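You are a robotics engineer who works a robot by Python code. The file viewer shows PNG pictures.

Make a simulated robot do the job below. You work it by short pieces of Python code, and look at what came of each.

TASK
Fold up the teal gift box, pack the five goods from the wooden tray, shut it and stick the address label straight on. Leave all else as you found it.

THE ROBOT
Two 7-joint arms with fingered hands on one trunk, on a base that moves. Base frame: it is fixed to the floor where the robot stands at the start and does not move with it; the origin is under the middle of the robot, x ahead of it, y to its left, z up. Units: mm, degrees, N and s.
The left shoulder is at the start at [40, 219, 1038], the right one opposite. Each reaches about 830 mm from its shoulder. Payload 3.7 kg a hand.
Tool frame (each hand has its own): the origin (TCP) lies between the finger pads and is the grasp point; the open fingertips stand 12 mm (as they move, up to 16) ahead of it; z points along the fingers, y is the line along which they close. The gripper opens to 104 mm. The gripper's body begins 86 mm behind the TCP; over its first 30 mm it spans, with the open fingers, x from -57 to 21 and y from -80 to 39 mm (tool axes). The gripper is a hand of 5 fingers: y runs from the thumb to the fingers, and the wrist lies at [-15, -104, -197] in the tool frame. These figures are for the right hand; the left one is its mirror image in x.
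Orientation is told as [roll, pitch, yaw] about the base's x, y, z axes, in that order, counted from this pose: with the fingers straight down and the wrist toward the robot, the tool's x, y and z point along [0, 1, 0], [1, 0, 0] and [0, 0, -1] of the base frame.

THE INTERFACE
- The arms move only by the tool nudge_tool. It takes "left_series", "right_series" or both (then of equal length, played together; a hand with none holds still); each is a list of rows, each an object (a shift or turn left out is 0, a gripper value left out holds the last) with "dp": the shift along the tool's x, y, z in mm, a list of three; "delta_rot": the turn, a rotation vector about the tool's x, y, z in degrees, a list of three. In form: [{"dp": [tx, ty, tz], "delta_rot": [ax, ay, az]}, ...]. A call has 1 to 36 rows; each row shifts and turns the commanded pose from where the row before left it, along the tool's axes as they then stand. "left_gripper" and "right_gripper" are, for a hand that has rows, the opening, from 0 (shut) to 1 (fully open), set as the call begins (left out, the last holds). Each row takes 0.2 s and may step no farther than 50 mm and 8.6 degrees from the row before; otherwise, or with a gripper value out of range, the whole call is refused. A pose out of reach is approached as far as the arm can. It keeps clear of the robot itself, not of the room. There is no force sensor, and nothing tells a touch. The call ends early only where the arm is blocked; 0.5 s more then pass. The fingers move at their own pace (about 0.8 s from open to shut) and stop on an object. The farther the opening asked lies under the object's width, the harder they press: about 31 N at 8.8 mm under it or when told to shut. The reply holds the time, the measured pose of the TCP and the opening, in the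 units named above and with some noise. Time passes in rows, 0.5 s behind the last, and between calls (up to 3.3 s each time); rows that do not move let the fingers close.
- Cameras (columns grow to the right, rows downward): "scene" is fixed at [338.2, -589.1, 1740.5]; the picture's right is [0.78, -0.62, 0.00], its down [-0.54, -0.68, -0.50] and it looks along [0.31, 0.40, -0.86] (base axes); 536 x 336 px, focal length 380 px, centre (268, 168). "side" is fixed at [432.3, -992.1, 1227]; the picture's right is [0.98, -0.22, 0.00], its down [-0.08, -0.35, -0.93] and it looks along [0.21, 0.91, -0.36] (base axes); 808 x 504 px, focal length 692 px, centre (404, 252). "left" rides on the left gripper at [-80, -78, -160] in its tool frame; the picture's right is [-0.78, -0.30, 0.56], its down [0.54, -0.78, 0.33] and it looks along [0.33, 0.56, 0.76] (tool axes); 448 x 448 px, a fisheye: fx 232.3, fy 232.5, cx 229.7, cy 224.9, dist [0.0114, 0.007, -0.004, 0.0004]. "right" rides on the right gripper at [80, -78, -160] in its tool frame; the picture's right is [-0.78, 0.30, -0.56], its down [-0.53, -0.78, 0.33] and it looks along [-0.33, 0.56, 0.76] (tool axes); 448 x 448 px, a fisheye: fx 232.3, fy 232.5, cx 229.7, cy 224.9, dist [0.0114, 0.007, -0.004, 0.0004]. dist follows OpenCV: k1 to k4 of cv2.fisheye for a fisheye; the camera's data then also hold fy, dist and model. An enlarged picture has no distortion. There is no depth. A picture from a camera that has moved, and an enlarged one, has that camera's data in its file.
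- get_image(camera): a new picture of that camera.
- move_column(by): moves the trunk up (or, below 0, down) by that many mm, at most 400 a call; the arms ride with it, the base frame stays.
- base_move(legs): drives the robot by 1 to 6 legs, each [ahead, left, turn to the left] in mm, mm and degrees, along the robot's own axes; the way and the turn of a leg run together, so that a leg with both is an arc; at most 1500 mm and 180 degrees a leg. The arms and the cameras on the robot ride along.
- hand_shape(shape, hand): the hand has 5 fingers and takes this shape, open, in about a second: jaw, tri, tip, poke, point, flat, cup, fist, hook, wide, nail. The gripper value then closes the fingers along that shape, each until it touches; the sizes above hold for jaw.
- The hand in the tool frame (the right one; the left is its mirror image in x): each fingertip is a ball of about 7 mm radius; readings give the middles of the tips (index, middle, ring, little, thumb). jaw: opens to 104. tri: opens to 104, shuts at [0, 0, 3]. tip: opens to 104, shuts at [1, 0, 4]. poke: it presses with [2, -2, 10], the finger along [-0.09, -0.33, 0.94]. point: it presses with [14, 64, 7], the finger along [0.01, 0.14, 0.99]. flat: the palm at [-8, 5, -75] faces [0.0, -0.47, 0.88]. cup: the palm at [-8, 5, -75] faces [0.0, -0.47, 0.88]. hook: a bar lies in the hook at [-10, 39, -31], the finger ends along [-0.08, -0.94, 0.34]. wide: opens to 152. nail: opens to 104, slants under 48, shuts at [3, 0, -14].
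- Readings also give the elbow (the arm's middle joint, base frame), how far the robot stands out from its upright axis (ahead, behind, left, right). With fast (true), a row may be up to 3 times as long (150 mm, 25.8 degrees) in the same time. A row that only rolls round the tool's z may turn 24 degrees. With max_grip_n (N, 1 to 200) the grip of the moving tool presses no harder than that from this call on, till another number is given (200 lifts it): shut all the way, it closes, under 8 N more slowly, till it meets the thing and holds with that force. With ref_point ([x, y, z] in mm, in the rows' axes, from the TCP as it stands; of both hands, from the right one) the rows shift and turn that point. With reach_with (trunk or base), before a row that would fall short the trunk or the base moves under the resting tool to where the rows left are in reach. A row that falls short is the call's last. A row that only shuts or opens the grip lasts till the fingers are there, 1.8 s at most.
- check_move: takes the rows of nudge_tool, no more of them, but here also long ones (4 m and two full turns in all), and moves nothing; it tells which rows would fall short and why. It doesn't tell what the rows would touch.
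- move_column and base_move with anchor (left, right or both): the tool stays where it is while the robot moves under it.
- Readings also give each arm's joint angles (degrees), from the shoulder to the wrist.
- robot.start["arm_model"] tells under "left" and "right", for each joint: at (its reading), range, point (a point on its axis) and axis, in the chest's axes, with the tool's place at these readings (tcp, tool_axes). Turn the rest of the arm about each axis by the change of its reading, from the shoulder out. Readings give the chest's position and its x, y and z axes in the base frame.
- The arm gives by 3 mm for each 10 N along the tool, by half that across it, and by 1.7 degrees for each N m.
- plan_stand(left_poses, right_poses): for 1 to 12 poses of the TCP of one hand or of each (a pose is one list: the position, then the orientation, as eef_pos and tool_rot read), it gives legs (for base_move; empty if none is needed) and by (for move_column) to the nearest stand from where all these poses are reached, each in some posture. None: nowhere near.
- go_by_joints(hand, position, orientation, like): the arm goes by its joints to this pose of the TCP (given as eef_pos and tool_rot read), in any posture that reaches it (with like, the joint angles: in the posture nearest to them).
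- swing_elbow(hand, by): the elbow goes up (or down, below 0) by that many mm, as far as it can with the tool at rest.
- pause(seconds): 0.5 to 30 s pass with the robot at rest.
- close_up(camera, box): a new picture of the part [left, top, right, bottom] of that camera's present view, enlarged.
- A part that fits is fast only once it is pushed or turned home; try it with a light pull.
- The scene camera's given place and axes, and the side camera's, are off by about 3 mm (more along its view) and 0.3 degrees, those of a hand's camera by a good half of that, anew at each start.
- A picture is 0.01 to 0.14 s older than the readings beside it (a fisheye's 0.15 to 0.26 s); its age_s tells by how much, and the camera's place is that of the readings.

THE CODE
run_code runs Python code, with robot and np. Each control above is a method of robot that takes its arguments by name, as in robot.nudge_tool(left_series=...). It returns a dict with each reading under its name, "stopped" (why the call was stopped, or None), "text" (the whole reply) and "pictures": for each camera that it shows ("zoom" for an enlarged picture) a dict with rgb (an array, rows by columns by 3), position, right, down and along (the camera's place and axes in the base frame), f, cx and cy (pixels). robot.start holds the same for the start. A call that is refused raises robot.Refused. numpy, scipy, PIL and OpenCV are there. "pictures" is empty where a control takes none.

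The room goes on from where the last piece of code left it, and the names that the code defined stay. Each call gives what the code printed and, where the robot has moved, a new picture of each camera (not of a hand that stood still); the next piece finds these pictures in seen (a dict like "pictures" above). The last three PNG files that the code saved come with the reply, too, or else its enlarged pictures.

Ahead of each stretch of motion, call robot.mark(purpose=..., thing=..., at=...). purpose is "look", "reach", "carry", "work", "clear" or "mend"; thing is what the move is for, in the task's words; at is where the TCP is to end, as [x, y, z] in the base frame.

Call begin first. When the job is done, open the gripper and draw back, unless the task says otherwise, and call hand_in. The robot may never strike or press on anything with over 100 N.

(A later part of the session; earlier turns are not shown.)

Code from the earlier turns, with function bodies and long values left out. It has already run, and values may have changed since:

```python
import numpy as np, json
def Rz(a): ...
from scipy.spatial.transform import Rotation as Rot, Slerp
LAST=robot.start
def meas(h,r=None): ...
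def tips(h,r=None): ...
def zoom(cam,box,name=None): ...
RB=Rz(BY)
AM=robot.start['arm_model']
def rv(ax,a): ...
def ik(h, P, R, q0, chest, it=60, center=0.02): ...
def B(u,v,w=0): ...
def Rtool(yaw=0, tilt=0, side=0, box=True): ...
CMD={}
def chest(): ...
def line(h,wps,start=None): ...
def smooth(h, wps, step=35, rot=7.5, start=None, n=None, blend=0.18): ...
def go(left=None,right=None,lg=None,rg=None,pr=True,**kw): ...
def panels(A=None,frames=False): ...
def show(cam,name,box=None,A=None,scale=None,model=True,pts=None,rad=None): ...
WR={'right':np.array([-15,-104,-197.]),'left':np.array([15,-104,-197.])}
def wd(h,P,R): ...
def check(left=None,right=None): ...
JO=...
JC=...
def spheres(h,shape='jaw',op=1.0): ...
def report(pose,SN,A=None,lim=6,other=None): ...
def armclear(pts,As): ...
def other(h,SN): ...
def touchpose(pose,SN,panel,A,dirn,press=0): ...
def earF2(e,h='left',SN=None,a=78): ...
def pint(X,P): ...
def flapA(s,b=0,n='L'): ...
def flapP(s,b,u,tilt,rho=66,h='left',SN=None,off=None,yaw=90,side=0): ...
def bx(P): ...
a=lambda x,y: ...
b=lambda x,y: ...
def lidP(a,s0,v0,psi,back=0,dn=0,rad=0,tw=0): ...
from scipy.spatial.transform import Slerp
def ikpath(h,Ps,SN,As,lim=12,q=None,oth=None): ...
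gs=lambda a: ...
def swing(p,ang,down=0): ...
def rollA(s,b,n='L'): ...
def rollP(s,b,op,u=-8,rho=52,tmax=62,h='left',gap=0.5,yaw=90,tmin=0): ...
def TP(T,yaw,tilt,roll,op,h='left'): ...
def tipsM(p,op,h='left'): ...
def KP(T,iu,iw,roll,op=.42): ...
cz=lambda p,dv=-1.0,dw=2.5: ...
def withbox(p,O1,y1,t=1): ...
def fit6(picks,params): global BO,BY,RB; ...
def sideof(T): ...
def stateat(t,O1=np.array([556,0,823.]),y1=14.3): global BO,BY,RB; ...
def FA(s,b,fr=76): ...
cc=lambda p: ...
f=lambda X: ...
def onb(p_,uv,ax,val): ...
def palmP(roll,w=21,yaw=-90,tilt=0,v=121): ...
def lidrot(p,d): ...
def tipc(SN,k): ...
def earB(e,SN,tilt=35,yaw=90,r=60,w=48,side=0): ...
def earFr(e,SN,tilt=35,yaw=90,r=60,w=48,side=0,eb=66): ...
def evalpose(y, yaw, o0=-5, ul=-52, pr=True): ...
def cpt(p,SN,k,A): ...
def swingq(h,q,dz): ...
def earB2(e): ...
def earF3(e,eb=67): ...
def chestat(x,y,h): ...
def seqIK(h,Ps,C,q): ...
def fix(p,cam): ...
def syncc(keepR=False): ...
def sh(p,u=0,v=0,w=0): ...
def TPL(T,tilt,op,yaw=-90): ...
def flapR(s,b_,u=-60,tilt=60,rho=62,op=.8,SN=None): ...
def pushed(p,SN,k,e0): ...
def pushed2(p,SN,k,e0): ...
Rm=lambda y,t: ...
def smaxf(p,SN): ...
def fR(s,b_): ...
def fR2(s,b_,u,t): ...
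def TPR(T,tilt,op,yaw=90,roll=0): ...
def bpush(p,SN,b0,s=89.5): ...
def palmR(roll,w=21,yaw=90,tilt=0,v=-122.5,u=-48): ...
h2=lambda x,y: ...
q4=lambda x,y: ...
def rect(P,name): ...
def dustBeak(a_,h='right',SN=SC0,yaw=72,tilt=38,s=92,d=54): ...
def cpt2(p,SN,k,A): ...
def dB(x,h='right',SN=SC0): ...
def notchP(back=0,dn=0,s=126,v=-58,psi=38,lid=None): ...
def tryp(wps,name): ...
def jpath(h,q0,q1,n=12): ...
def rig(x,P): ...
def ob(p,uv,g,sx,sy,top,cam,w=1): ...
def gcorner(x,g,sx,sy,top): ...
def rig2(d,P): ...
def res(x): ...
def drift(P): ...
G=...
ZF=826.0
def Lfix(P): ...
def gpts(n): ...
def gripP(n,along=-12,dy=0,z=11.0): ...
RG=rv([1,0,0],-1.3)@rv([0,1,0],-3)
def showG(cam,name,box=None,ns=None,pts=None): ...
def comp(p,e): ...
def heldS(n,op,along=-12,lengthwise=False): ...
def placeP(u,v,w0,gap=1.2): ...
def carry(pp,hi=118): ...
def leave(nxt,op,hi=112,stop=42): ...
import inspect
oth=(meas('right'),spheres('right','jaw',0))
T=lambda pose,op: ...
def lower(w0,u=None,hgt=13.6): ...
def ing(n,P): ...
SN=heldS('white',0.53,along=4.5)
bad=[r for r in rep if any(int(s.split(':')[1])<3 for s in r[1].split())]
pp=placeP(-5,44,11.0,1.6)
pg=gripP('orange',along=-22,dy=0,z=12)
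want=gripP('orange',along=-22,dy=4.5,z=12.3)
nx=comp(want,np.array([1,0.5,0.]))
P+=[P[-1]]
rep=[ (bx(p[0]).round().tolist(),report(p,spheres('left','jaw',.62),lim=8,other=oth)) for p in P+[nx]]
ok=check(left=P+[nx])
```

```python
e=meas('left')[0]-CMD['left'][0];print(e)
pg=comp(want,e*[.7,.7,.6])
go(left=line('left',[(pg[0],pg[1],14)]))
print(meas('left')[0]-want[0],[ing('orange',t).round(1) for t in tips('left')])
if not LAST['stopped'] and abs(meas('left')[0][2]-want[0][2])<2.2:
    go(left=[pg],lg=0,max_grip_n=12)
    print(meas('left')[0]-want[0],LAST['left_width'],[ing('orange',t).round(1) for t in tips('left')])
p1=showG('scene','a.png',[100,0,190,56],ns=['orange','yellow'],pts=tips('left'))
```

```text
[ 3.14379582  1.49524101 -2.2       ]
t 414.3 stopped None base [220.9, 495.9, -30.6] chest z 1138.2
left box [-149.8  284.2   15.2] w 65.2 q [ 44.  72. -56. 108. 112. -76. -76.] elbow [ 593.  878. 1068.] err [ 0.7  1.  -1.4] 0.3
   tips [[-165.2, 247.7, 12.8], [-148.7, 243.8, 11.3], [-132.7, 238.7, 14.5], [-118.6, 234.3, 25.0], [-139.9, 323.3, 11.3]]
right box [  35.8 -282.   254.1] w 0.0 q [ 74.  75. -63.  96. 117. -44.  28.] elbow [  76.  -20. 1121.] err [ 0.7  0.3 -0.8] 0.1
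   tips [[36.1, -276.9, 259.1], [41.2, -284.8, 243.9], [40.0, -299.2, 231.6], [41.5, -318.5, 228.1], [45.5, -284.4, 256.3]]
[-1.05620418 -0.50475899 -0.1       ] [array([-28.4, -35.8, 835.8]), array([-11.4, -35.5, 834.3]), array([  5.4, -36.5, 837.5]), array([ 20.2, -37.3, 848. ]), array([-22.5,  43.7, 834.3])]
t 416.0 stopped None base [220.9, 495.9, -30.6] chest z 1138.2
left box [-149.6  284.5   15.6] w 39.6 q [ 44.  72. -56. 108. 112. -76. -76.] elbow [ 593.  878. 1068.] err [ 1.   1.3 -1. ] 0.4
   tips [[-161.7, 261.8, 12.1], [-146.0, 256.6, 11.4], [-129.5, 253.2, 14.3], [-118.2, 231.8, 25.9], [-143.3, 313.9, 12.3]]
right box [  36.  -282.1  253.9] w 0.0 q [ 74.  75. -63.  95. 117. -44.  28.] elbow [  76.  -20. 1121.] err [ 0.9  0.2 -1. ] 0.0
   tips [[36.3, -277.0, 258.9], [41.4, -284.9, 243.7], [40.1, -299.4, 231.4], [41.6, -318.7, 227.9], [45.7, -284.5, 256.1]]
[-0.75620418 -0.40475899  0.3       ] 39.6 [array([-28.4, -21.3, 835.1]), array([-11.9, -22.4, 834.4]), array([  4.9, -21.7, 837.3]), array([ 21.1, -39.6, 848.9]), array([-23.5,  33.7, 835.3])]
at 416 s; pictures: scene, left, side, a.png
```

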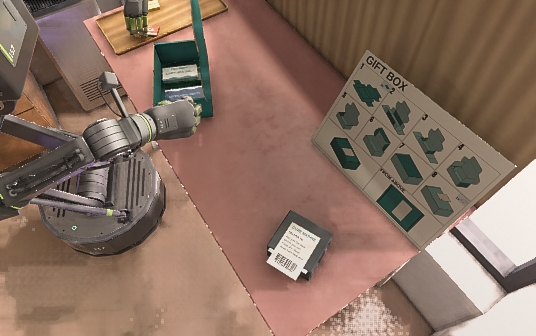

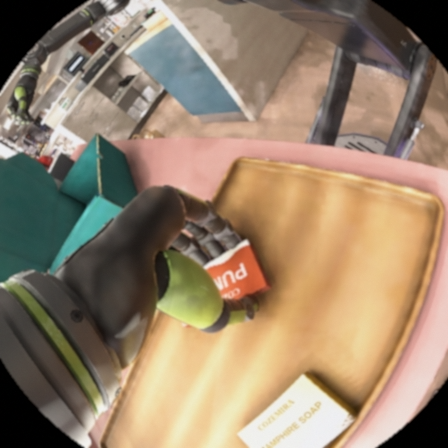

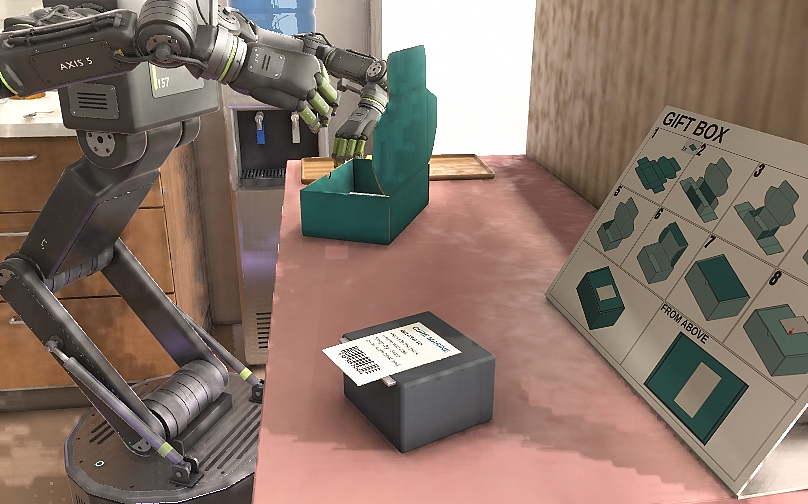

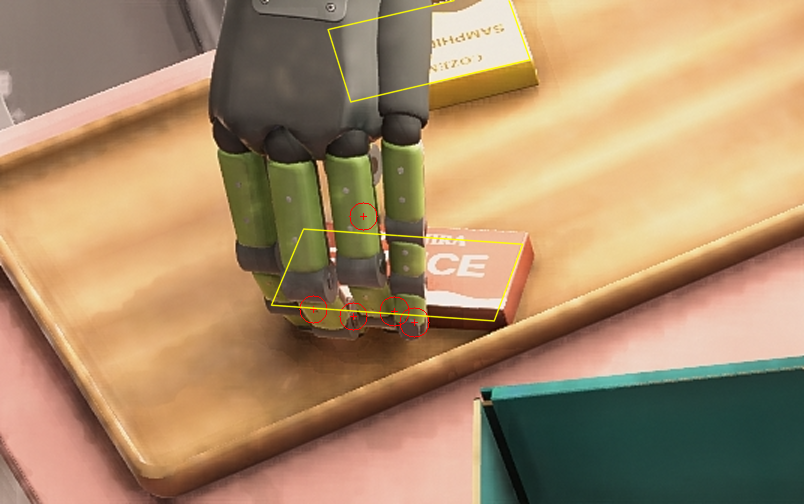

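```python
pp=placeP(-19,-42,11.2,1.8)
P=carry(pp)+[(pp[0]+[0,0,5],pp[1]),pp]
SN=heldS('orange',0.42,along=-22)
rep=[(bx(p[0]).round().tolist(),report(p,SN,lim=8,other=oth)) for p in P];print(rep)
ok=check(left=P)
bad=[r for r in rep if any(int(s.split(':')[1])<3 for s in r[1].split())]
print(bad)
if ok and not bad:
    robot.mark(purpose='carry',thing='orange pumice pack into the gift box',at=[float(x) for x in pp[0]])
    go(left=P)
    p2=show('scene','b.png',[140,20,230,110],pts=tips('left'))
def gripY(off=-8,dy=0,z=12.3):
    g=G['yellow'];R=Rtool(g['th'],0,box=False)@RG;return (np.array([*g['c'],ZF+z])+Rz(g['th'])@[dy,off,0],R)
pg=gripY()
print([ing('yellow',t).round(1) for t in T(pg,0.86)],wd('left',*pg))
p1=showG('scene','a.png',[110,0,200,56],ns=['yellow'],pts=T(pg,0.86))
```

```text
[([-151.0, 283.0, 27.0], ''), ([-151.0, 283.0, 59.0], ''), ([-143.0, 276.0, 86.0], ''), ([-125.0, 253.0, 107.0], ''), ([-112.0, 229.0, 114.0], ''), ([-98.0, 201.0, 119.0], ''), ([-84.0, 171.0, 121.0], ''), ([-72.0, 142.0, 122.0], ''), ([-61.0, 109.0, 122.0], ''), ([-52.0, 73.0, 121.0], ''), ([-45.0, 38.0, 119.0], ''), ([-38.0, 6.0, 116.0], ''), ([-32.0, -19.0, 113.0], ''), ([-25.0, -34.0, 105.0], ''), ([-20.0, -42.0, 71.0], ''), ([-19.0, -42.0, 40.0], ''), ([-19.0, -42.0, 30.0], ''), ([-19.0, -42.0, 26.0], '')]
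check 18 rows: ok
[]
t 420.4 stopped None base [220.9, 495.9, -30.6] chest z 1135.7
left box [-18.2 -43.9  25.8] w 39.5 q [ 65.  18. -69.  80.  87. -67. -34.] elbow [ 650.  588. 1016.] err [ 0.8 -1.9  0.3] 0.4
   tips [[-24.3, -68.9, 22.3], [-8.5, -69.2, 21.3], [8.4, -69.3, 24.2], [25.2, -87.2, 36.3], [-18.1, -13.9, 22.2]]
right box [  35.3 -284.   253.8] w 0.0 q [ 74.  75. -63.  96. 116. -44.  29.] elbow [  72.  -20. 1116.] err [ 0.2 -1.7 -1.1] 0.0
   tips [[35.6, -278.8, 258.8], [40.7, -286.8, 243.6], [39.5, -301.2, 231.3], [40.9, -320.5, 227.8], [45.0, -286.4, 256.0]]
[array([ 51.8, -14.2, 836.7]), array([ 51.8,   2.8, 834.9]), array([ 52.7,  19.8, 838. ]), array([ 50. ,  35.7, 855.2]), array([-52.7,  -8.1, 835. ])] 298.0
at 420 s; pictures: scene, left, side, b.png, a.png
```

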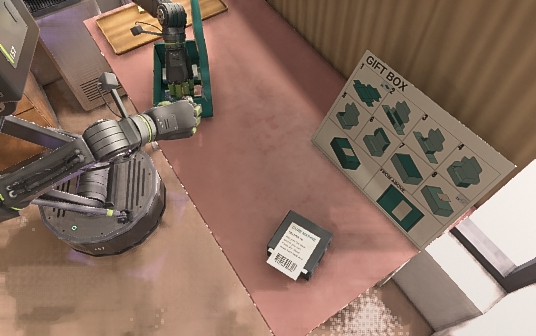

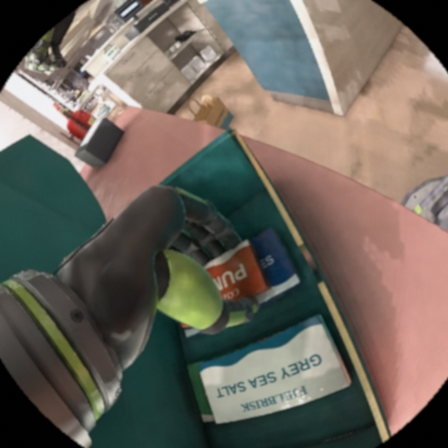

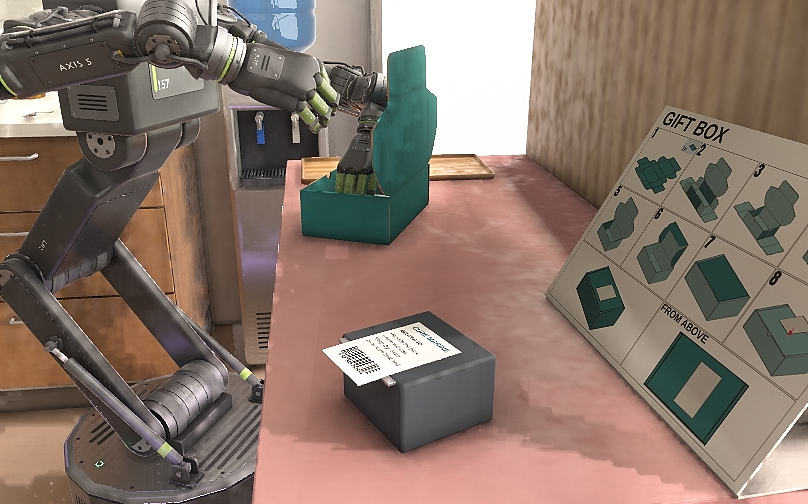

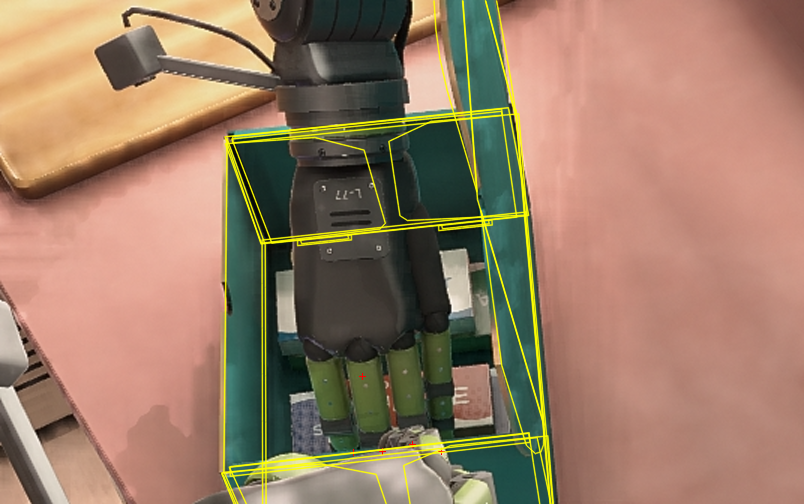

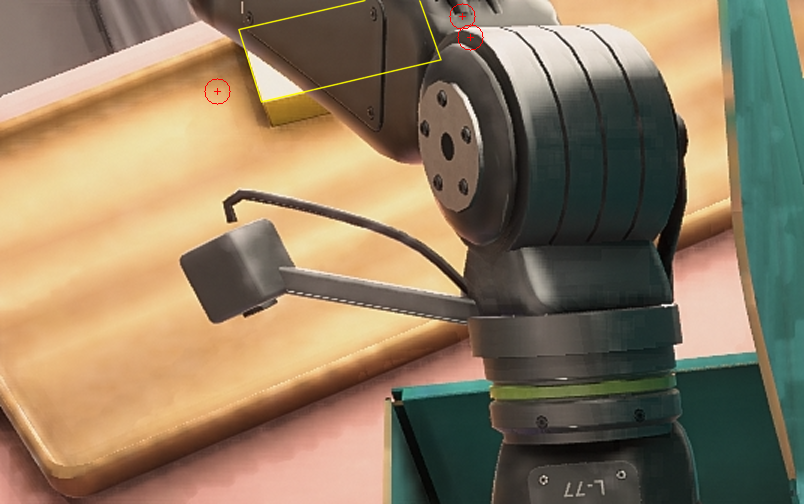

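```python
want=gripY()
nx=comp(want,np.array([0,0,0.]))
p0=CMD['left'];CMD['left']=(p0[0]-[0,0,1.5],p0[1])
P=leave(nx,0.55);CMD['left']=p0;P+=[P[-1]]
rep=[ (bx(p[0]).round().tolist(),wd('left',*p),report(p,spheres('left','jaw',.6 if i<4 else .86),lim=8,other=oth)) for i,p in enumerate(P+[nx])];print(rep)
ok=check(left=P+[nx])
for u in(-6,-2,2):
    pp=(B(u,36,22+12.3+1.5),Rtool(0,0)@RG)
    print(u,report(pp,spheres('left','jaw',.82),lim=14,other=oth),wd('left',*pp))
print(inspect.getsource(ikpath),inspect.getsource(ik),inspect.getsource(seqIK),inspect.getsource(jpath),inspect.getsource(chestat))
```

```text
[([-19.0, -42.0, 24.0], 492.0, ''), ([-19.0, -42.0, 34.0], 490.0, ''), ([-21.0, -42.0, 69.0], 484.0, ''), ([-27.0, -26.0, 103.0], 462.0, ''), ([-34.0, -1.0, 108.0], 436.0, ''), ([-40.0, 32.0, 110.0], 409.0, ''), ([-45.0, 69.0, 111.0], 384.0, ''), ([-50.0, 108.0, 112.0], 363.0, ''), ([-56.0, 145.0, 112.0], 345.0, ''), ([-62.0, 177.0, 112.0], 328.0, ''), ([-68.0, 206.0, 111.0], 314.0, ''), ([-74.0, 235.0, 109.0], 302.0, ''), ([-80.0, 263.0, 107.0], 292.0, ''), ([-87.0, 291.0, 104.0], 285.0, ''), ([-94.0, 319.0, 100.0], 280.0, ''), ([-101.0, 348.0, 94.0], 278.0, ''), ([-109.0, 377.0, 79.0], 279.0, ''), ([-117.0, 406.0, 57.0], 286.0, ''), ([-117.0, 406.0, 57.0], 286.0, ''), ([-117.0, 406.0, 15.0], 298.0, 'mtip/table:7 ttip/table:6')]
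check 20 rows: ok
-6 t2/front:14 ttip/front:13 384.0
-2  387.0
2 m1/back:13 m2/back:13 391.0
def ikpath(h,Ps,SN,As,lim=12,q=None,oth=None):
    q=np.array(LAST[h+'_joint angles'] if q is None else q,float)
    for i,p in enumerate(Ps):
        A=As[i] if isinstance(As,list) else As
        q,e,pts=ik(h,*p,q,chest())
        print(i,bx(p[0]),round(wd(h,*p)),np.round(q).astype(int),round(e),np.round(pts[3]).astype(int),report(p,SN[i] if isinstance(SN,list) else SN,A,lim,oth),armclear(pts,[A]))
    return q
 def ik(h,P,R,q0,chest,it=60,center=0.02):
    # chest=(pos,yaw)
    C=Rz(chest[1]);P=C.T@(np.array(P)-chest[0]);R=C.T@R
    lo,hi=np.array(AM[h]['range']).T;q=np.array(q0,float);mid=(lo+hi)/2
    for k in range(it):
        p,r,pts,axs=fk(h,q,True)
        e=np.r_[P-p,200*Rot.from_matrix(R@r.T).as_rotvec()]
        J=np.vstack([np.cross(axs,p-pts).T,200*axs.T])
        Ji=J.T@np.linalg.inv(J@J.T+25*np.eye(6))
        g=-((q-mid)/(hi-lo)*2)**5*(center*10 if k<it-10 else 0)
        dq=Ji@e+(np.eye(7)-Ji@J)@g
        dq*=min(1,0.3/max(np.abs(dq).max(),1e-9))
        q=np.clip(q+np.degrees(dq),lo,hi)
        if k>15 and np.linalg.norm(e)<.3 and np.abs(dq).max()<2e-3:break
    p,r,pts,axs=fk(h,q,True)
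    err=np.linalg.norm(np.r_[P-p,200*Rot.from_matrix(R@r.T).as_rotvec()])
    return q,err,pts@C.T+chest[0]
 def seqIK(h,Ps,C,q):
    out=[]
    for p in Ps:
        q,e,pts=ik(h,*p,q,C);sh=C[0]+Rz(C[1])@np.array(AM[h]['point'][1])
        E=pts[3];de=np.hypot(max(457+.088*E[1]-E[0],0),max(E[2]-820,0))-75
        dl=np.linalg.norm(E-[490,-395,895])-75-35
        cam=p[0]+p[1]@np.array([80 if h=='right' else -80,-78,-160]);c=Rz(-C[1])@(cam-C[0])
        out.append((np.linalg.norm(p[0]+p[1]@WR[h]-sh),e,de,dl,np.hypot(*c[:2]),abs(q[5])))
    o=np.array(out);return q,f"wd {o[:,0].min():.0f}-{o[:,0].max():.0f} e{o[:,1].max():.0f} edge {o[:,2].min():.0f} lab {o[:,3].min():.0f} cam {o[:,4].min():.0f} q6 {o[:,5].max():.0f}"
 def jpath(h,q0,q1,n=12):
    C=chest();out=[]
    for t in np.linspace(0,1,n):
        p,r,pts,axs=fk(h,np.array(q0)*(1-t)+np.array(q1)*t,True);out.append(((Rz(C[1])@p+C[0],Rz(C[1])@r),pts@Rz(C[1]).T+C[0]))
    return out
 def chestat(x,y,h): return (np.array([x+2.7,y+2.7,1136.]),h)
at 420 s; pictures: scene, side
```

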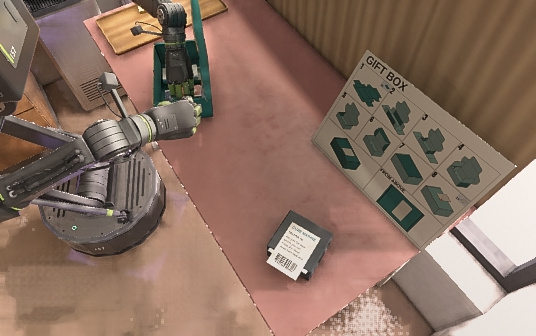

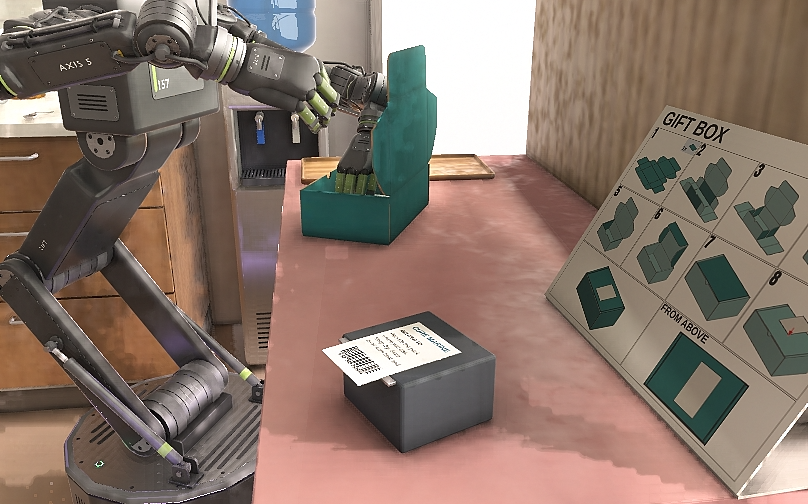

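```python
p0=CMD['left'];CMD['left']=(p0[0]-[0,0,1.5],p0[1])
P=leave(nx,0.55,stop=52);CMD['left']=p0;P+=[P[-1]]
robot.mark(purpose='reach',thing='yellow soap pack from the wooden tray',at=[float(x) for x in want[0]])
go(left=P,lg=0.56)
print(meas('left')[0]-want[0],[ing('yellow',t).round(1) for t in tips('left')])
p1=showG('left','a.png',[130,150,370,390],ns=['yellow'],pts=np.vstack([tips('left'),T(want,.86)]))
p2=show('scene','b.png',[140,20,230,110])
```

```text
t 424.7 stopped None base [220.9, 495.9, -30.6] chest z 1134.9
left box [-118.3  407.8   67.2] w 58.7 q [ 48. 103. -65. 133.  50. -47.  66.] elbow [ 501.  951. 1178.] err [-1.3  1.3 -0.1] 0.4
   tips [[-81.7, 409.5, 64.6], [-83.5, 423.9, 63.1], [-88.5, 441.9, 66.9], [-90.0, 458.9, 78.0], [-155.0, 399.7, 63.3]]
right box [  36.5 -282.6  254.2] w 0.0 q [ 75.  75. -63.  95. 116. -44.  29.] elbow [  76.  -22. 1117.] err [ 1.4 -0.3 -0.7] 0.0
   tips [[36.8, -277.5, 259.2], [41.9, -285.4, 244.0], [40.7, -299.9, 231.7], [42.1, -319.2, 228.2], [46.2, -285.0, 256.4]]
[-0.52698185  1.77584768 51.9       ] [array([ 35.1, -12.6, 887.6]), array([ 36.4,   1.9, 886.1]), array([ 35.4,  20.5, 889.9]), array([ 37.6,  37.4, 901. ]), array([-38.5,  -6.5, 886.3])]
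at 425 s; pictures: scene, left, side, a.png, b.png
```

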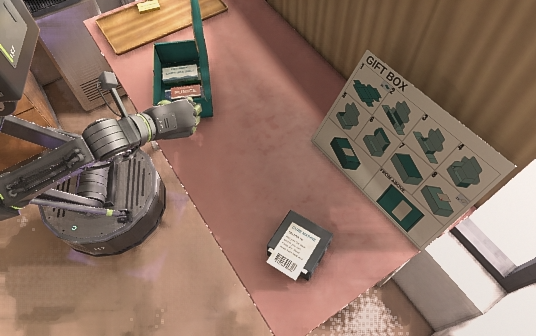

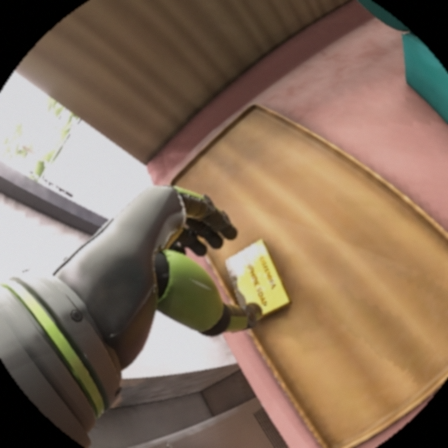

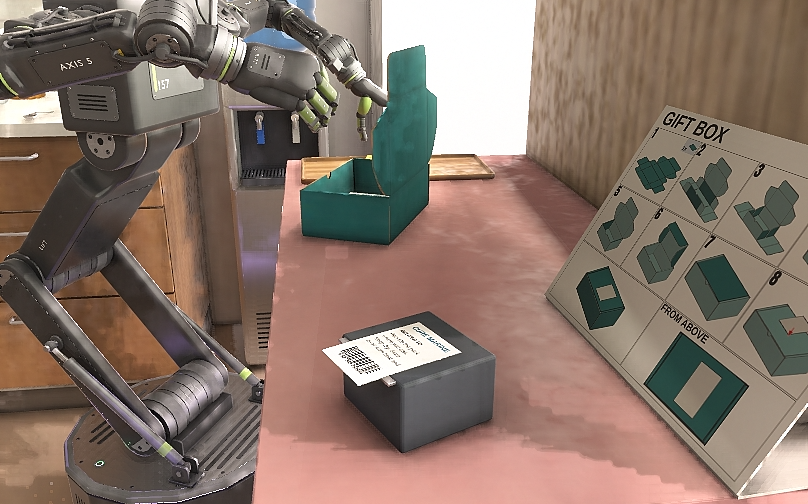

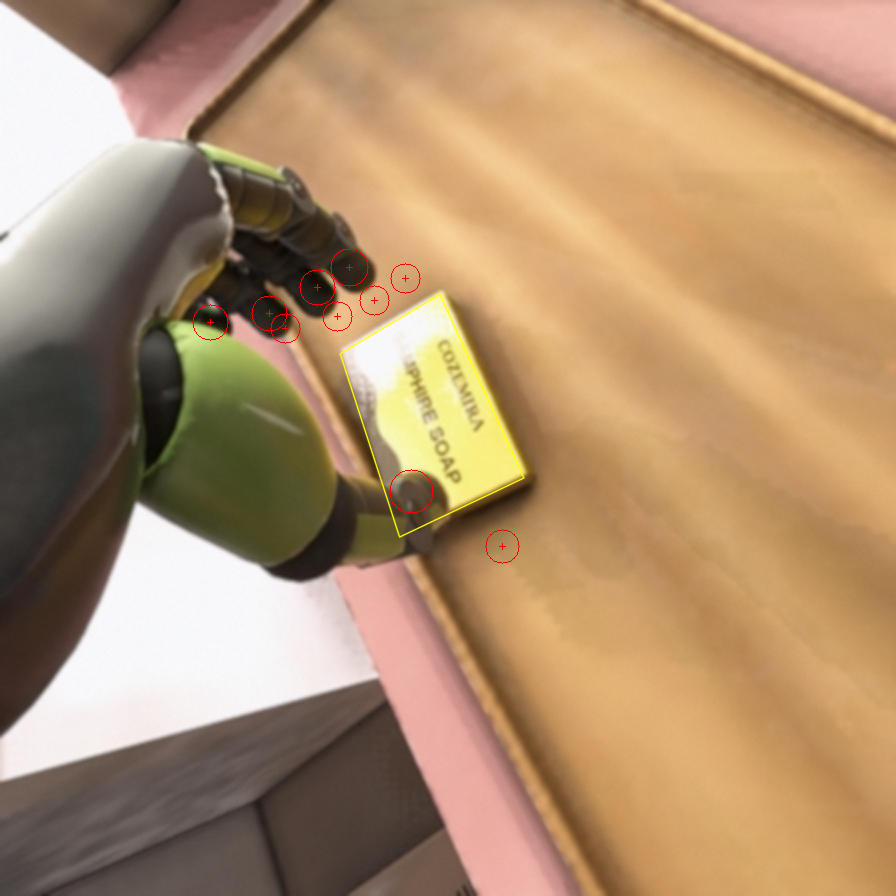

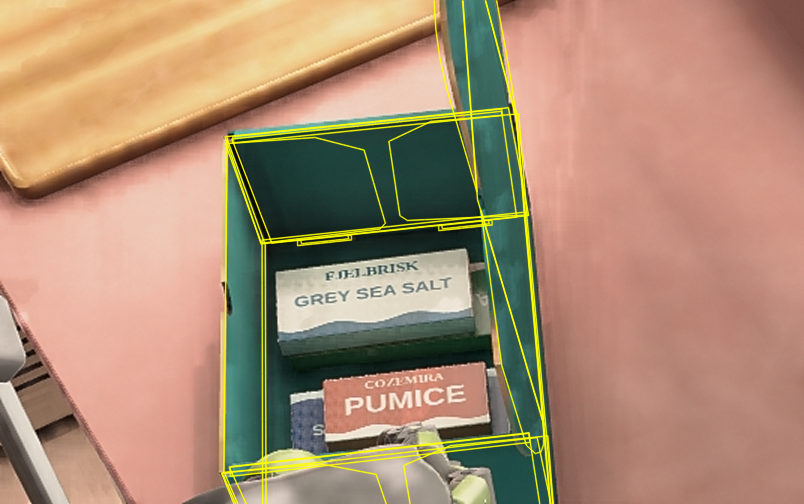

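```python
e=meas('left')[0]-CMD['left'][0];print(e)
want=gripY(off=-9,z=12.5)
pg=comp(want,e*[.7,.7,.6])
go(left=line('left',[(pg[0],pg[1],13)]),lg=0.86)
print(meas('left')[0]-want[0],[ing('yellow',t).round(1) for t in tips('left')])
if not LAST['stopped'] and abs(meas('left')[0][2]-want[0][2])<2.2:
    go(left=[pg],lg=0,max_grip_n=12)
    print(meas('left')[0]-want[0],LAST['left_width'],[ing('yellow',t).round(1) for t in tips('left')])
p1=showG('left','a.png',[130,150,370,390],ns=['yellow'],pts=tips('left'))
```

```text
[-0.52698185  1.77584768 -0.1       ]
t 425.9 stopped None base [220.9, 495.9, -30.6] chest z 1134.9
left box [-117.8  406.7   14.5] w 90.7 q [ 44.  98. -72. 130.  37. -43.  74.] elbow [ 518.  944. 1161.] err [-2.   2.1 -1.1] 0.4
   tips [[-65.5, 411.5, 12.0], [-70.7, 428.1, 11.3], [-72.7, 444.1, 13.4], [-76.3, 460.2, 29.7], [-169.9, 397.0, 10.0]]
right box [  36.5 -282.4  254.2] w 0.0 q [ 75.  75. -63.  95. 116. -44.  29.] elbow [  76.  -22. 1117.] err [ 1.4 -0.1 -0.7] 0.0
   tips [[36.8, -277.3, 259.2], [41.9, -285.2, 244.0], [40.7, -299.7, 231.7], [42.1, -319.0, 228.2], [46.2, -284.8, 256.4]]
[-0.3401134   1.53381766 -1.        ] [array([ 51.4, -14. , 835. ]), array([ 49.9,   3.3, 834.3]), array([ 51.3,  19.3, 836.4]), array([ 51.3,  35.8, 852.7]), array([-53.7,  -6. , 833. ])]
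t 427.8 stopped None base [220.9, 495.9, -30.6] chest z 1134.9
left box [-117.5  404.9   14.6] w 70.0 q [ 44.  98. -72. 130.  37. -44.  74.] elbow [ 516.  943. 1158.] err [-1.7  0.3 -1. ] 0.3
   tips [[-74.8, 406.9, 11.7], [-78.1, 424.4, 11.0], [-81.7, 441.1, 14.3], [-89.5, 455.4, 25.2], [-159.8, 396.2, 10.4]]
right box [  36.4 -282.5  254.2] w 0.0 q [ 75.  75. -63.  95. 116. -44.  29.] elbow [  76.  -22. 1117.] err [ 1.3 -0.1 -0.7] 0.0
   tips [[36.7, -277.3, 259.2], [41.8, -285.3, 244.0], [40.6, -299.7, 231.7], [42.0, -319.0, 228.2], [46.1, -284.9, 256.4]]
[-0.9401134  -0.16618234 -0.9       ] 70.0 [array([ 41.3, -16.6, 834.7]), array([ 41.8,   1.2, 834. ]), array([ 41.9,  18.3, 837.3]), array([ 37.4,  33.9, 848.2]), array([-44. ,  -8.9, 833.4])]
at 428 s; pictures: scene, left, side, a.png
```

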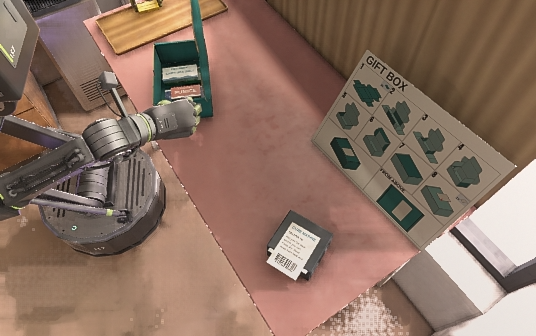

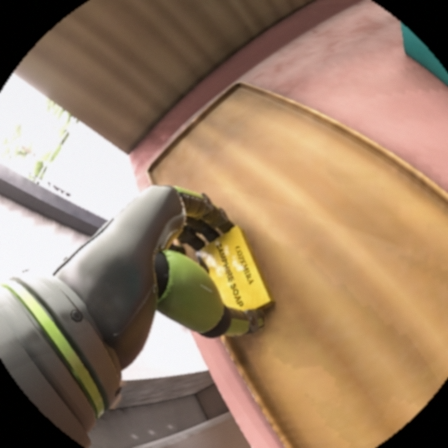

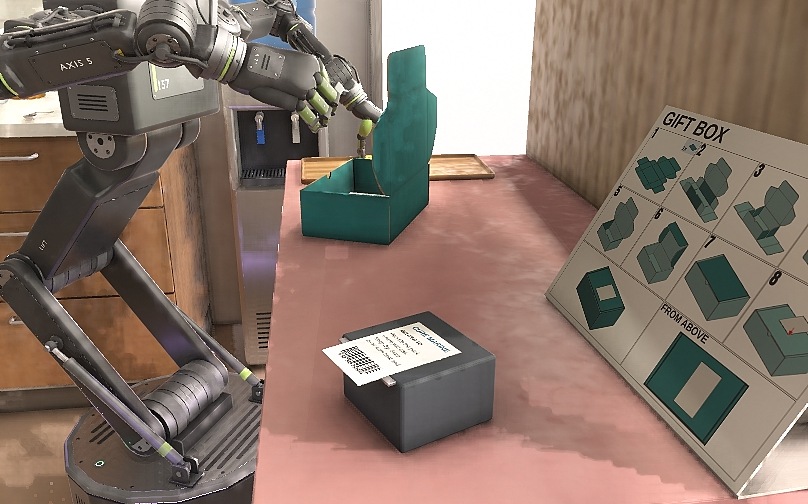

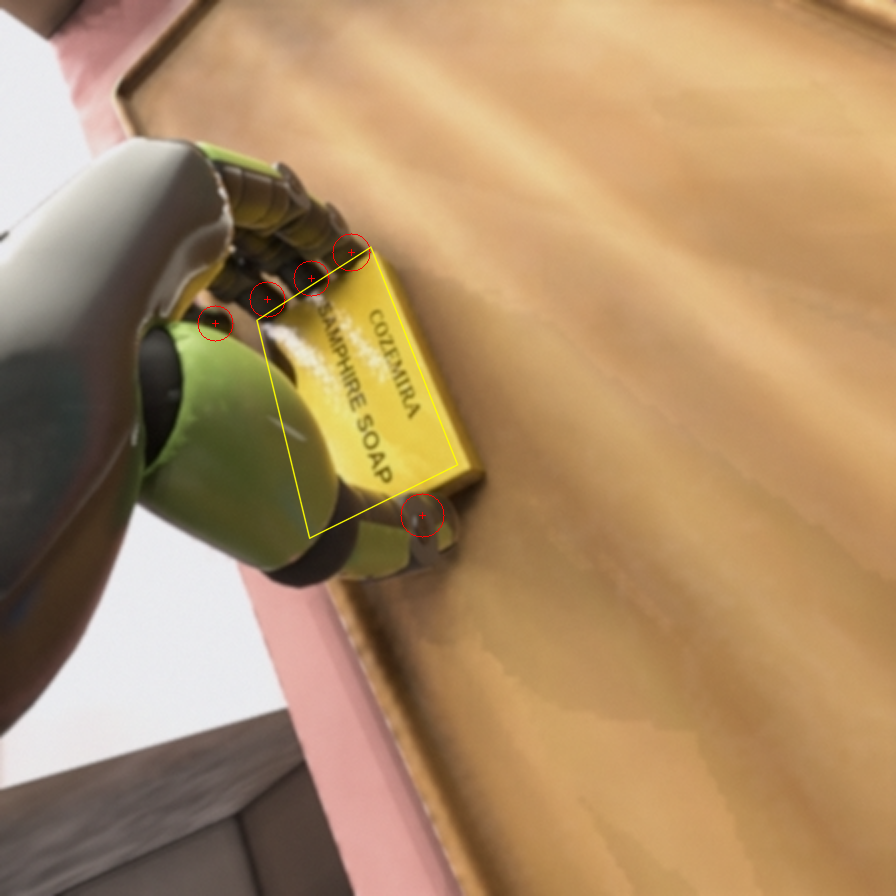

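```python
pp=(B(-2,35,22+11.6+1.8),Rtool(0,0)@RG)
p0=CMD['left'];sl=Slerp([0,1],Rot.from_matrix([p0[1],pp[1]]));Rt=lambda t:sl(t).as_matrix()
P=line('left',[(p0[0]+[0,0,10],p0[1],10)])
P+=smooth('left',[(p0[0]+[0,-3,48],Rt(.05)),(B(-85,300,108),Rt(.5)),(B(-30,150,120),Rt(.9)),(B(-6,48,112),Rt(1)),(B(-2,35,78),Rt(1)),(pp[0]+[0,0,14],pp[1])],step=32,rot=7.5,start=P[-1])
P+=[(pp[0]+[0,0,5],pp[1]),pp]
SN=heldS('yellow',0.7,along=-9.5,lengthwise=True)
rep=[(bx(p[0]).round().tolist(),report(p,SN,lim=12,other=oth)) for p in P];print(rep)
ok=check(left=P)
bad=[r for r in rep if any(int(s.split(':')[1])<6 for s in r[1].split())]
print(bad)
if ok and not bad:
    robot.mark(purpose='carry',thing='yellow soap pack into the gift box',at=[float(x) for x in pp[0]])
    go(left=P)
    p2=show('scene','b.png',[140,20,230,110],pts=tips('left'))
```

```text
[([-116.0, 405.0, 26.0], ''), ([-115.0, 403.0, 58.0], ''), ([-112.0, 393.0, 76.0], ''), ([-105.0, 368.0, 91.0], ''), ([-95.0, 334.0, 101.0], ''), ([-86.0, 302.0, 108.0], ''), ([-76.0, 274.0, 111.0], ''), ([-65.0, 246.0, 115.0], ''), ([-54.0, 218.0, 117.0], ''), ([-43.0, 189.0, 119.0], ''), ([-33.0, 160.0, 120.0], ''), ([-25.0, 130.0, 120.0], ''), ([-17.0, 96.0, 118.0], ''), ([-10.0, 66.0, 116.0], ''), ([-5.0, 46.0, 110.0], ''), ([-2.0, 35.0, 80.0], ''), ([-2.0, 35.0, 49.0], ''), ([-2.0, 35.0, 40.0], ''), ([-2.0, 35.0, 35.0], '')]
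check 19 rows: ok
[]
t 431.9 stopped None base [220.9, 495.9, -30.6] chest z 1138.8
left box [-1.1 35.3 36.5] w 69.2 q [ 63.  25. -75. 109.  30. -90.  78.] elbow [ 657.  632. 1007.] err [0.9 0.3 1.1] 0.3
   tips [[41.1, 28.2, 33.7], [41.6, 46.0, 32.9], [41.7, 63.1, 36.2], [37.1, 78.7, 47.2], [-44.2, 35.9, 32.2]]
right box [  35.1 -283.6  254.4] w 0.0 q [ 74.  75. -63.  96. 116. -44.  29.] elbow [  72.  -25. 1120.] err [ 0.  -1.3 -0.5] 0.0
   tips [[35.4, -278.5, 259.4], [40.5, -286.4, 244.2], [39.3, -300.9, 231.9], [40.7, -320.2, 228.4], [44.8, -286.0, 256.6]]
at 432 s; pictures: scene, left, side, b.png
```

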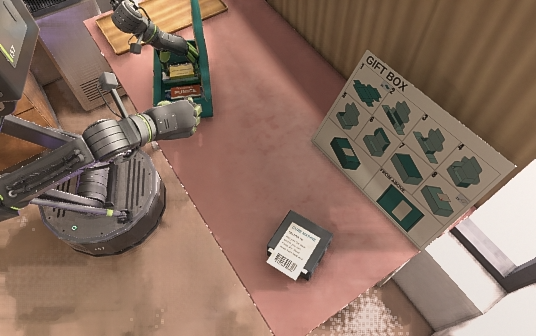

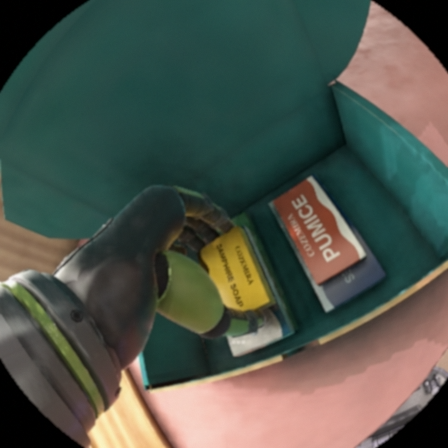

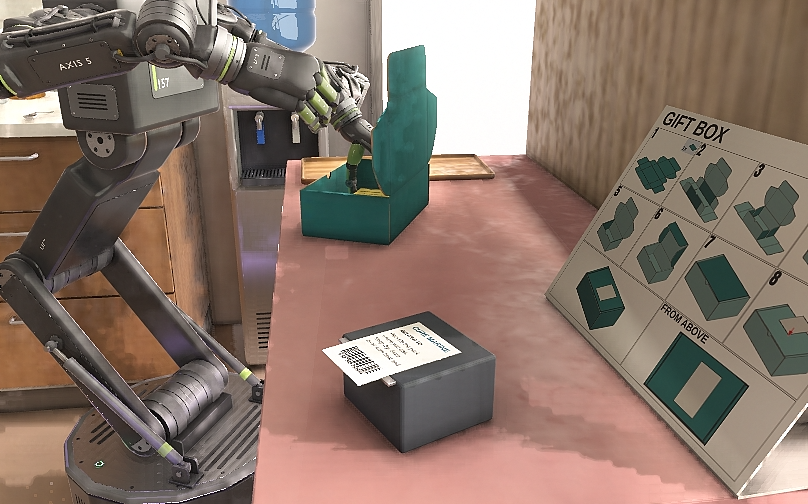

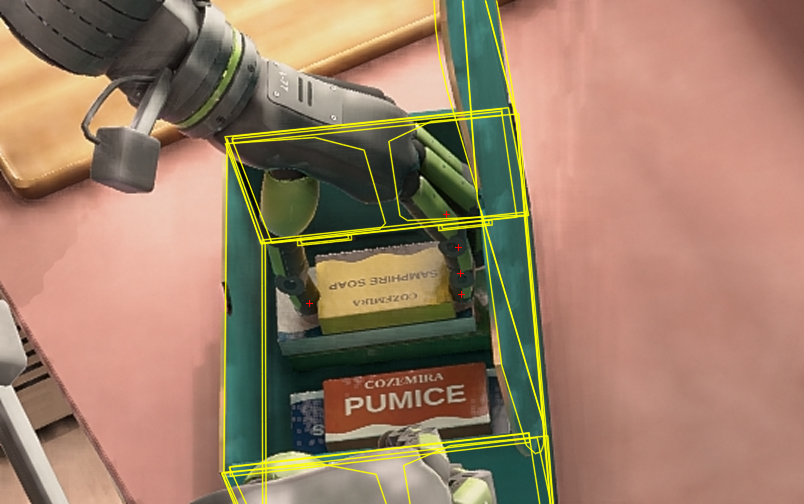

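```python
print(JC,JO,RG,WR)
zoom('side',[540,100,808,400],'a.png')
zoom('side',[640,170,808,380],'b.png')
show('side','c.png',[250,30,520,255])
```

```text
{'i': [(10, 29, -78), (8, 28, -33), (7, 17, -10), (6, 7, 4)], 'm': [(-10, 33, -80), (-11, 42, -30), (-11, 22, -7), (-11, 7, 4)], 'r': [(-29, 29, -80), (-30, 38, -35), (-29, 21, -12), (-27, 8, 0)], 'l': [(-46, 21, -81), (-46, 22, -44), (-45, 16, -25), (-42, 10, -12)], 't': [(5, -28, -92), (3, -28, -48), (2, -21, -14), (0, -8, 3)]} {'i': [(10, 29, -78), (8, 44, -35), (7, 52, -11), (6, 59, 3)], 'm': [(-10, 33, -80), (-11, 64, -40), (-11, 66, -11), (-11, 59, 4)], 'r': [(-29, 29, -80), (-30, 55, -44), (-29, 62, -16), (-28, 60, 0)], 'l': [(-46, 21, -81), (-46, 37, -48), (-45, 47, -31), (-43, 57, -19)], 't': [(5, -28, -92), (3, -42, -51), (2, -54, -18), (0, -60, 2)]} [[ 0.99862953  0.         -0.05233596]
 [ 0.00118736  0.99974261  0.02265624]
 [ 0.05232249 -0.02268733  0.9983725 ]] {'right': array([ -15., -104., -197.]), 'left': array([  15., -104., -197.])}
at 432 s; pictures: a.png, b.png, c.png
```

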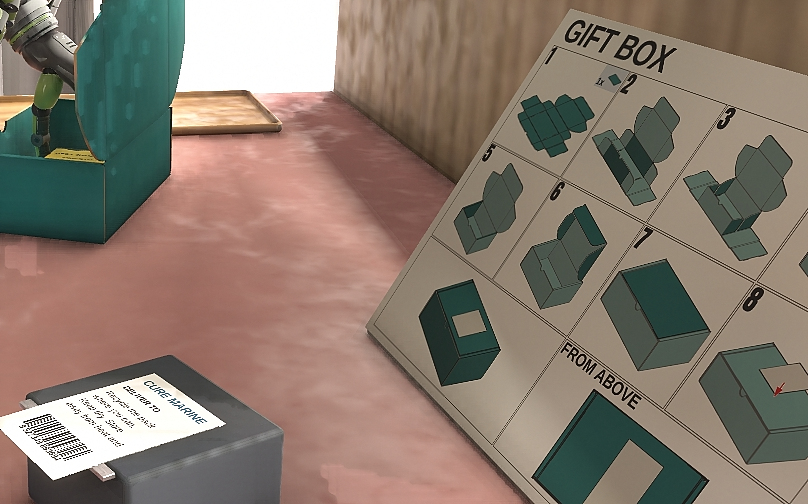

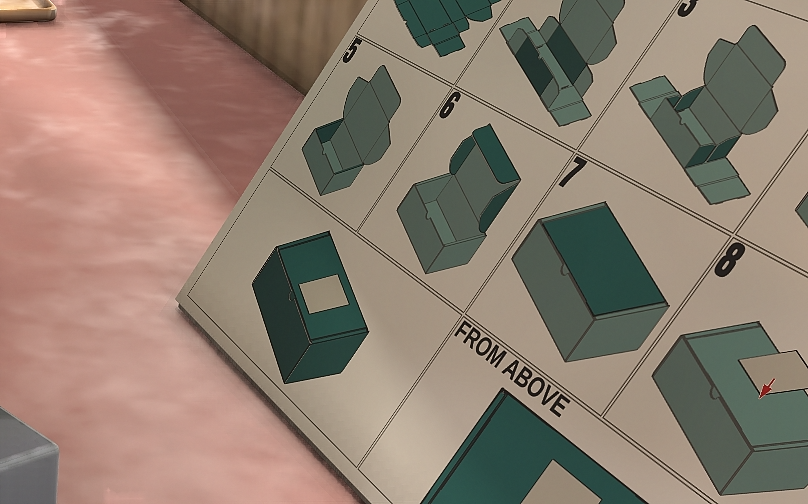

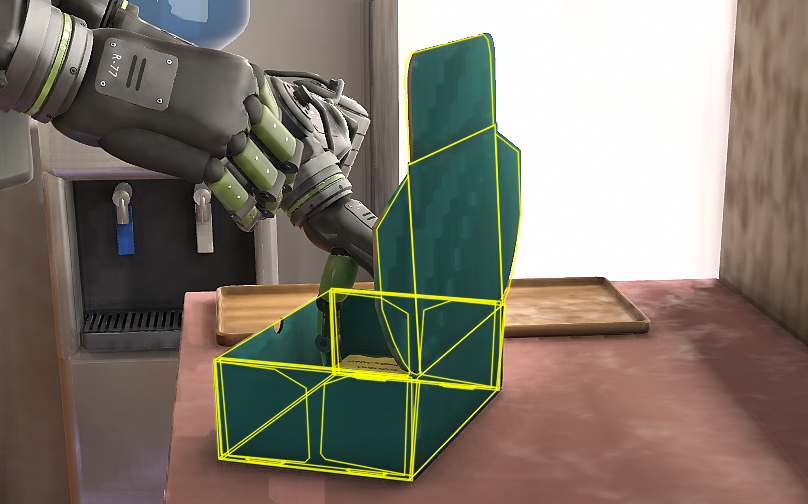

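```python
def tuckP(lid,phi,rel,r=24,v=-12,psi=0,press=0,back=None):
    A={'lid':lid,'tuck':phi}
    if back:A['back']=back
    F=panels(A,True);M=F['tuck'][0]
    z=np.array([-1.,0,0]);y=np.array([0,0,-1.]);R=np.c_[np.cross(y,z),y,z]
    R=rv([0,-1,0],rel)@rv([0,0,1],psi)@R
    R=M[:3,:3]@R;P=(M@[314.3+r,v,-1.5,1])[:3]-F['lid'][0][:3,0]*press
    return (P-R[:,2]*3.5,R)
p=tuckP(8,0,10);print(bx(p[0]),(RB.T@p[1]).round(2),(RB.T@Rtool(0,13.4)).round(2))
S0=spheres('left','jaw',0.03)
for psi in(0,20):
    print('psi',psi);q=np.array(LAST['left_joint angles'],float)
    for lid,phi,rel in[(8,0,10),(-3,0,10),(-3,0,16),(-3,20,18),(-3,45,18),(-3,70,16),(-3,85,10),(-3,100,-2),(-3,110,-10)]:
        p=tuckP(lid,phi,rel,psi=psi);A={'lid':lid,'tuck':phi}
        q,e,pts=ik('left',*p,q,chest())
        print(lid,phi,rel,bx(p[0]),wd('left',*p),q.round(),round(e),pts[3].round(),bx(p[0]+p[1]@WR['left']),report(p,S0,A,8,oth),armclear(pts,[A]))
print(AM['left']['range'])
```

```text
[ 74. -12. 261.] [[-0.    0.97  0.23]
 [ 1.   -0.    0.  ]
 [ 0.    0.23 -0.97]] [[-0.    0.97  0.23]
 [ 1.   -0.   -0.  ]
 [ 0.    0.23 -0.97]]
psi 0
8 0 10 [ 74. -12. 261.] 454.0 [106.  14. -90.  92.  56. -85.  80.] 0 [ 656.  563. 1225.] [-73.   3. 428.] i1/tuck:7 i2/tuck:2 itip/tuck:-0 l0/tuck:6 l1/tuck:2 l2/tuck:1 ltip/tuck:-0 m2/tuck:5 mtip/tuck:-0 r2/tuck:4 rtip/tuck:-0 t2/tuck:6 ttip/tuck:-0 ('tuck', 148)
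-3 0 10 [109. -12. 259.] 519.0 [106.   9. -89.  72.  68. -82.  65.] 0 [ 644.  536. 1226.] [ -4.   3. 452.] i1/tuck:7 i2/tuck:2 itip/tuck:-0 l0/tuck:6 l1/tuck:2 l2/tuck:1 ltip/tuck:-0 m2/tuck:5 mtip/tuck:-0 r2/tuck:4 rtip/tuck:-0 t2/tuck:6 ttip/tuck:-0 ('tuck', 151)
-3 0 16 [108. -12. 259.] 498.0 [106.  11. -90.  78.  62. -80.  71.] 0 [ 649.  546. 1226.] [-23.   3. 439.] i0/tuck:4 i1/tuck:5 i2/tuck:1 itip/tuck:-1 l0/tuck:3 l1/tuck:-2 l2/tuck:-2 ltip/tuck:-2 m2/tuck:4 mtip/tuck:-1 r2/tuck:3 rtip/tuck:-1 t2/tuck:7 ttip/tuck:-1 ('tuck', 156)
-3 20 18 [ 99. -12. 259.] 430.0 [101.  15. -92.  98.  33. -85.  88.] 0 [ 664.  566. 1197.] [-91.   3. 376.] i0/tuck:2 i1/tuck:4 i2/tuck:1 itip/tuck:-1 l0/tuck:2 l1/tuck:-4 l2/tuck:-3 ltip/tuck:-3 m2/tuck:4 mtip/tuck:-1 r2/tuck:3 rtip/tuck:-1 t2/tuck:7 ttip/tuck:-1 ('tuck', 154)
-3 45 18 [ 88. -12. 253.] 392.0 [ 69.  14. -75. 108. -19. -89.  75.] 0 [ 650.  567. 1033.] [-133.    3.  279.] i0/tuck:2 i1/tuck:4 i2/tuck:1 itip/tuck:-1 l0/tuck:2 l1/tuck:-4 l2/tuck:-3 ltip/tuck:-3 m2/tuck:4 mtip/tuck:-1 r2/tuck:3 rtip/tuck:-1 t2/tuck:7 ttip/tuck:-1 ('sideL', 130)
-3 70 16 [ 81. -12. 244.] 413.0 [ 44.  11. -64. 103. -64. -68.  78.] 0 [581. 585. 918.] [-133.    3.  182.] i0/tuck:4 i1/tuck:5 i2/tuck:1 itip/tuck:-1 l0/tuck:3 l1/tuck:-2 l2/tuck:-2 ltip/tuck:-2 m2/tuck:4 mtip/tuck:-1 r2/tuck:3 rtip/tuck:-1 t2/tuck:7 ttip/tuck:-1 ('table', 23)
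-3 85 10 [ 79. -12. 238.] 435.0 [ 41.  10. -64.  97. -80. -66.  89.] 0 [571. 590. 907.] [-123.    3.  142.] i1/tuck:7 i2/tuck:2 itip/tuck:-0 l0/tuck:6 l1/tuck:2 l2/tuck:1 ltip/tuck:-0 m2/tuck:5 mtip/tuck:-0 r2/tuck:4 rtip/tuck:-0 t2/tuck:6 ttip/tuck:-0 ('table', 12)
-3 100 -2 [ 78. -12. 231.] 446.0 [ 40.  10. -65.  94. -85. -66.  93.] 0 [566. 591. 902.] [-118.    3.  126.] wrist/front:6 i2/tuck:4 itip/tuck:-0 l2/tuck:5 ltip/tuck:3 m2/tuck:7 mtip/tuck:-0 r2/tuck:7 rtip/tuck:1 t2/tuck:5 ttip/tuck:-0 ('table', 7)
-3 110 -10 [ 79. -12. 227.] 454.0 [ 39.  10. -65.  92. -89. -66.  97.] 0 [565. 591. 901.] [-114.    3.  115.] wrist/front:-5 i2/tuck:5 itip/tuck:-1 ltip/tuck:5 m2/tuck:7 mtip/tuck:-1 r2/tuck:8 rtip/tuck:1 t0/tuck:7 t1/tuck:5 t2/tuck:3 ttip/tuck:-1 ('table', 6)
psi 20
8 0 10 [ 74. -11. 260.] 423.0 [ 91.  24. -73. 100.  49. -76.  81.] 0 [ 680.  611. 1149.] [-69.  71. 411.] i1/tuck:7 i2/tuck:2 itip/tuck:-1 l0/tuck:1 l1/tuck:5 l2/tuck:3 ltip/tuck:2 m2/tuck:6 mtip/tuck:0 palm/tuck:7 r2/tuck:6 rtip/tuck:1 t2/tuck:6 ttip/tuck:-0 ('tuck', 132)
-3 0 10 [109. -11. 259.] 488.0 [ 95.  20. -75.  82.  64. -74.  71.] 0 [ 674.  586. 1171.] [ -3.  71. 435.] i1/tuck:7 i2/tuck:2 itip/tuck:-1 l0/tuck:1 l1/tuck:5 l2/tuck:3 ltip/tuck:2 m2/tuck:6 mtip/tuck:0 palm/tuck:7 r2/tuck:6 rtip/tuck:1 t2/tuck:6 ttip/tuck:-0 ('tuck', 135)
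-3 0 16 [108. -11. 259.] 469.0 [ 95.  22. -77.  88.  58. -71.  75.] 0 [ 676.  597. 1168.] [-21.  71. 422.] i0/tuck:4 i1/tuck:4 i2/tuck:1 itip/tuck:-1 l0/tuck:-3 l1/tuck:3 l2/tuck:2 ltip/tuck:2 m2/tuck:6 mtip/tuck:0 palm/tuck:7 r0/tuck:8 r2/tuck:6 rtip/tuck:2 t2/tuck:7 ttip/tuck:-1 ('tuck', 141)
-3 20 18 [ 99. -11. 258.] 403.0 [ 84.  26. -75. 105.  26. -71.  85.] 0 [ 681.  619. 1115.] [-82.  71. 361.] i0/tuck:2 i1/tuck:3 i2/tuck:1 itip/tuck:-1 l0/tuck:-4 l1/tuck:2 l2/tuck:2 ltip/tuck:2 m2/tuck:5 mtip/tuck:0 palm/tuck:7 r0/tuck:6 r2/tuck:6 rtip/tuck:2 t2/tuck:7 ttip/tuck:-1 ('tuck', 142)
-3 45 18 [ 88. -11. 253.] 370.0 [ 61.  25. -66. 113. -16. -65.  82.] 0 [ 652.  630. 1003.] [-119.   71.  270.] i0/tuck:2 i1/tuck:3 i2/tuck:1 itip/tuck:-1 l0/tuck:-4 l1/tuck:2 l2/tuck:2 ltip/tuck:2 m2/tuck:5 mtip/tuck:0 palm/tuck:7 r0/tuck:6 r2/tuck:6 rtip/tuck:2 t2/tuck:7 ttip/tuck:-1 ('table', 108)
-3 70 16 [ 81. -11. 244.] 395.0 [ 42.  21. -59. 107. -60. -47.  93.] 0 [598. 642. 921.] [-116.   71.  178.] i0/tuck:4 i1/tuck:4 i2/tuck:1 itip/tuck:-1 l0/tuck:-3 l1/tuck:3 l2/tuck:2 ltip/tuck:2 m2/tuck:6 mtip/tuck:0 palm/tuck:7 r0/tuck:8 r2/tuck:6 rtip/tuck:2 t2/tuck:7 ttip/tuck:-1 ('table', 26)
-3 85 10 [ 79. -11. 238.] 417.0 [ 39.  20. -59. 102. -82. -45. 107.] 0 [585. 643. 909.] [-105.   71.  142.] i1/tuck:7 i2/tuck:2 itip/tuck:-1 l0/tuck:1 l1/tuck:5 l2/tuck:3 ltip/tuck:2 m2/tuck:6 mtip/tuck:0 palm/tuck:7 r2/tuck:6 rtip/tuck:1 t2/tuck:6 ttip/tuck:-0 ('table', 14)
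-3 100 -2 [ 78. -11. 231.] 428.0 [ 39.  20. -61.  99. -88. -47. 114.] 0 [587. 644. 911.] [-101.   71.  126.] wrist/front:-3 i2/tuck:4 itip/tuck:-0 l2/tuck:5 ltip/tuck:2 m2/tuck:6 mtip/tuck:-1 r2/tuck:6 rtip/tuck:0 t2/tuck:5 ttip/tuck:-0 ('front', 12)
-3 110 -10 [ 79. -11. 227.] 436.0 [ 41.  21. -64.  97. -91. -50. 117.] 0 [593. 643. 916.] [-96.  71. 115.] wrist/front:-14 i2/tuck:5 itip/tuck:-0 l2/tuck:5 ltip/tuck:2 m2/tuck:6 mtip/tuck:-1 r2/tuck:6 rtip/tuck:-1 t0/tuck:5 t1/tuck:5 t2/tuck:3 ttip/tuck:-1 ('front', 3)
[[-66.0, 170.0], [-23.0, 147.0], [-147.0, 147.0], [2.0, 144.0], [-164.0, 164.0], [-115.0, 115.0], [-172.0, 172.0]]
at 432 s; pictures: none, as the robot has not moved
```

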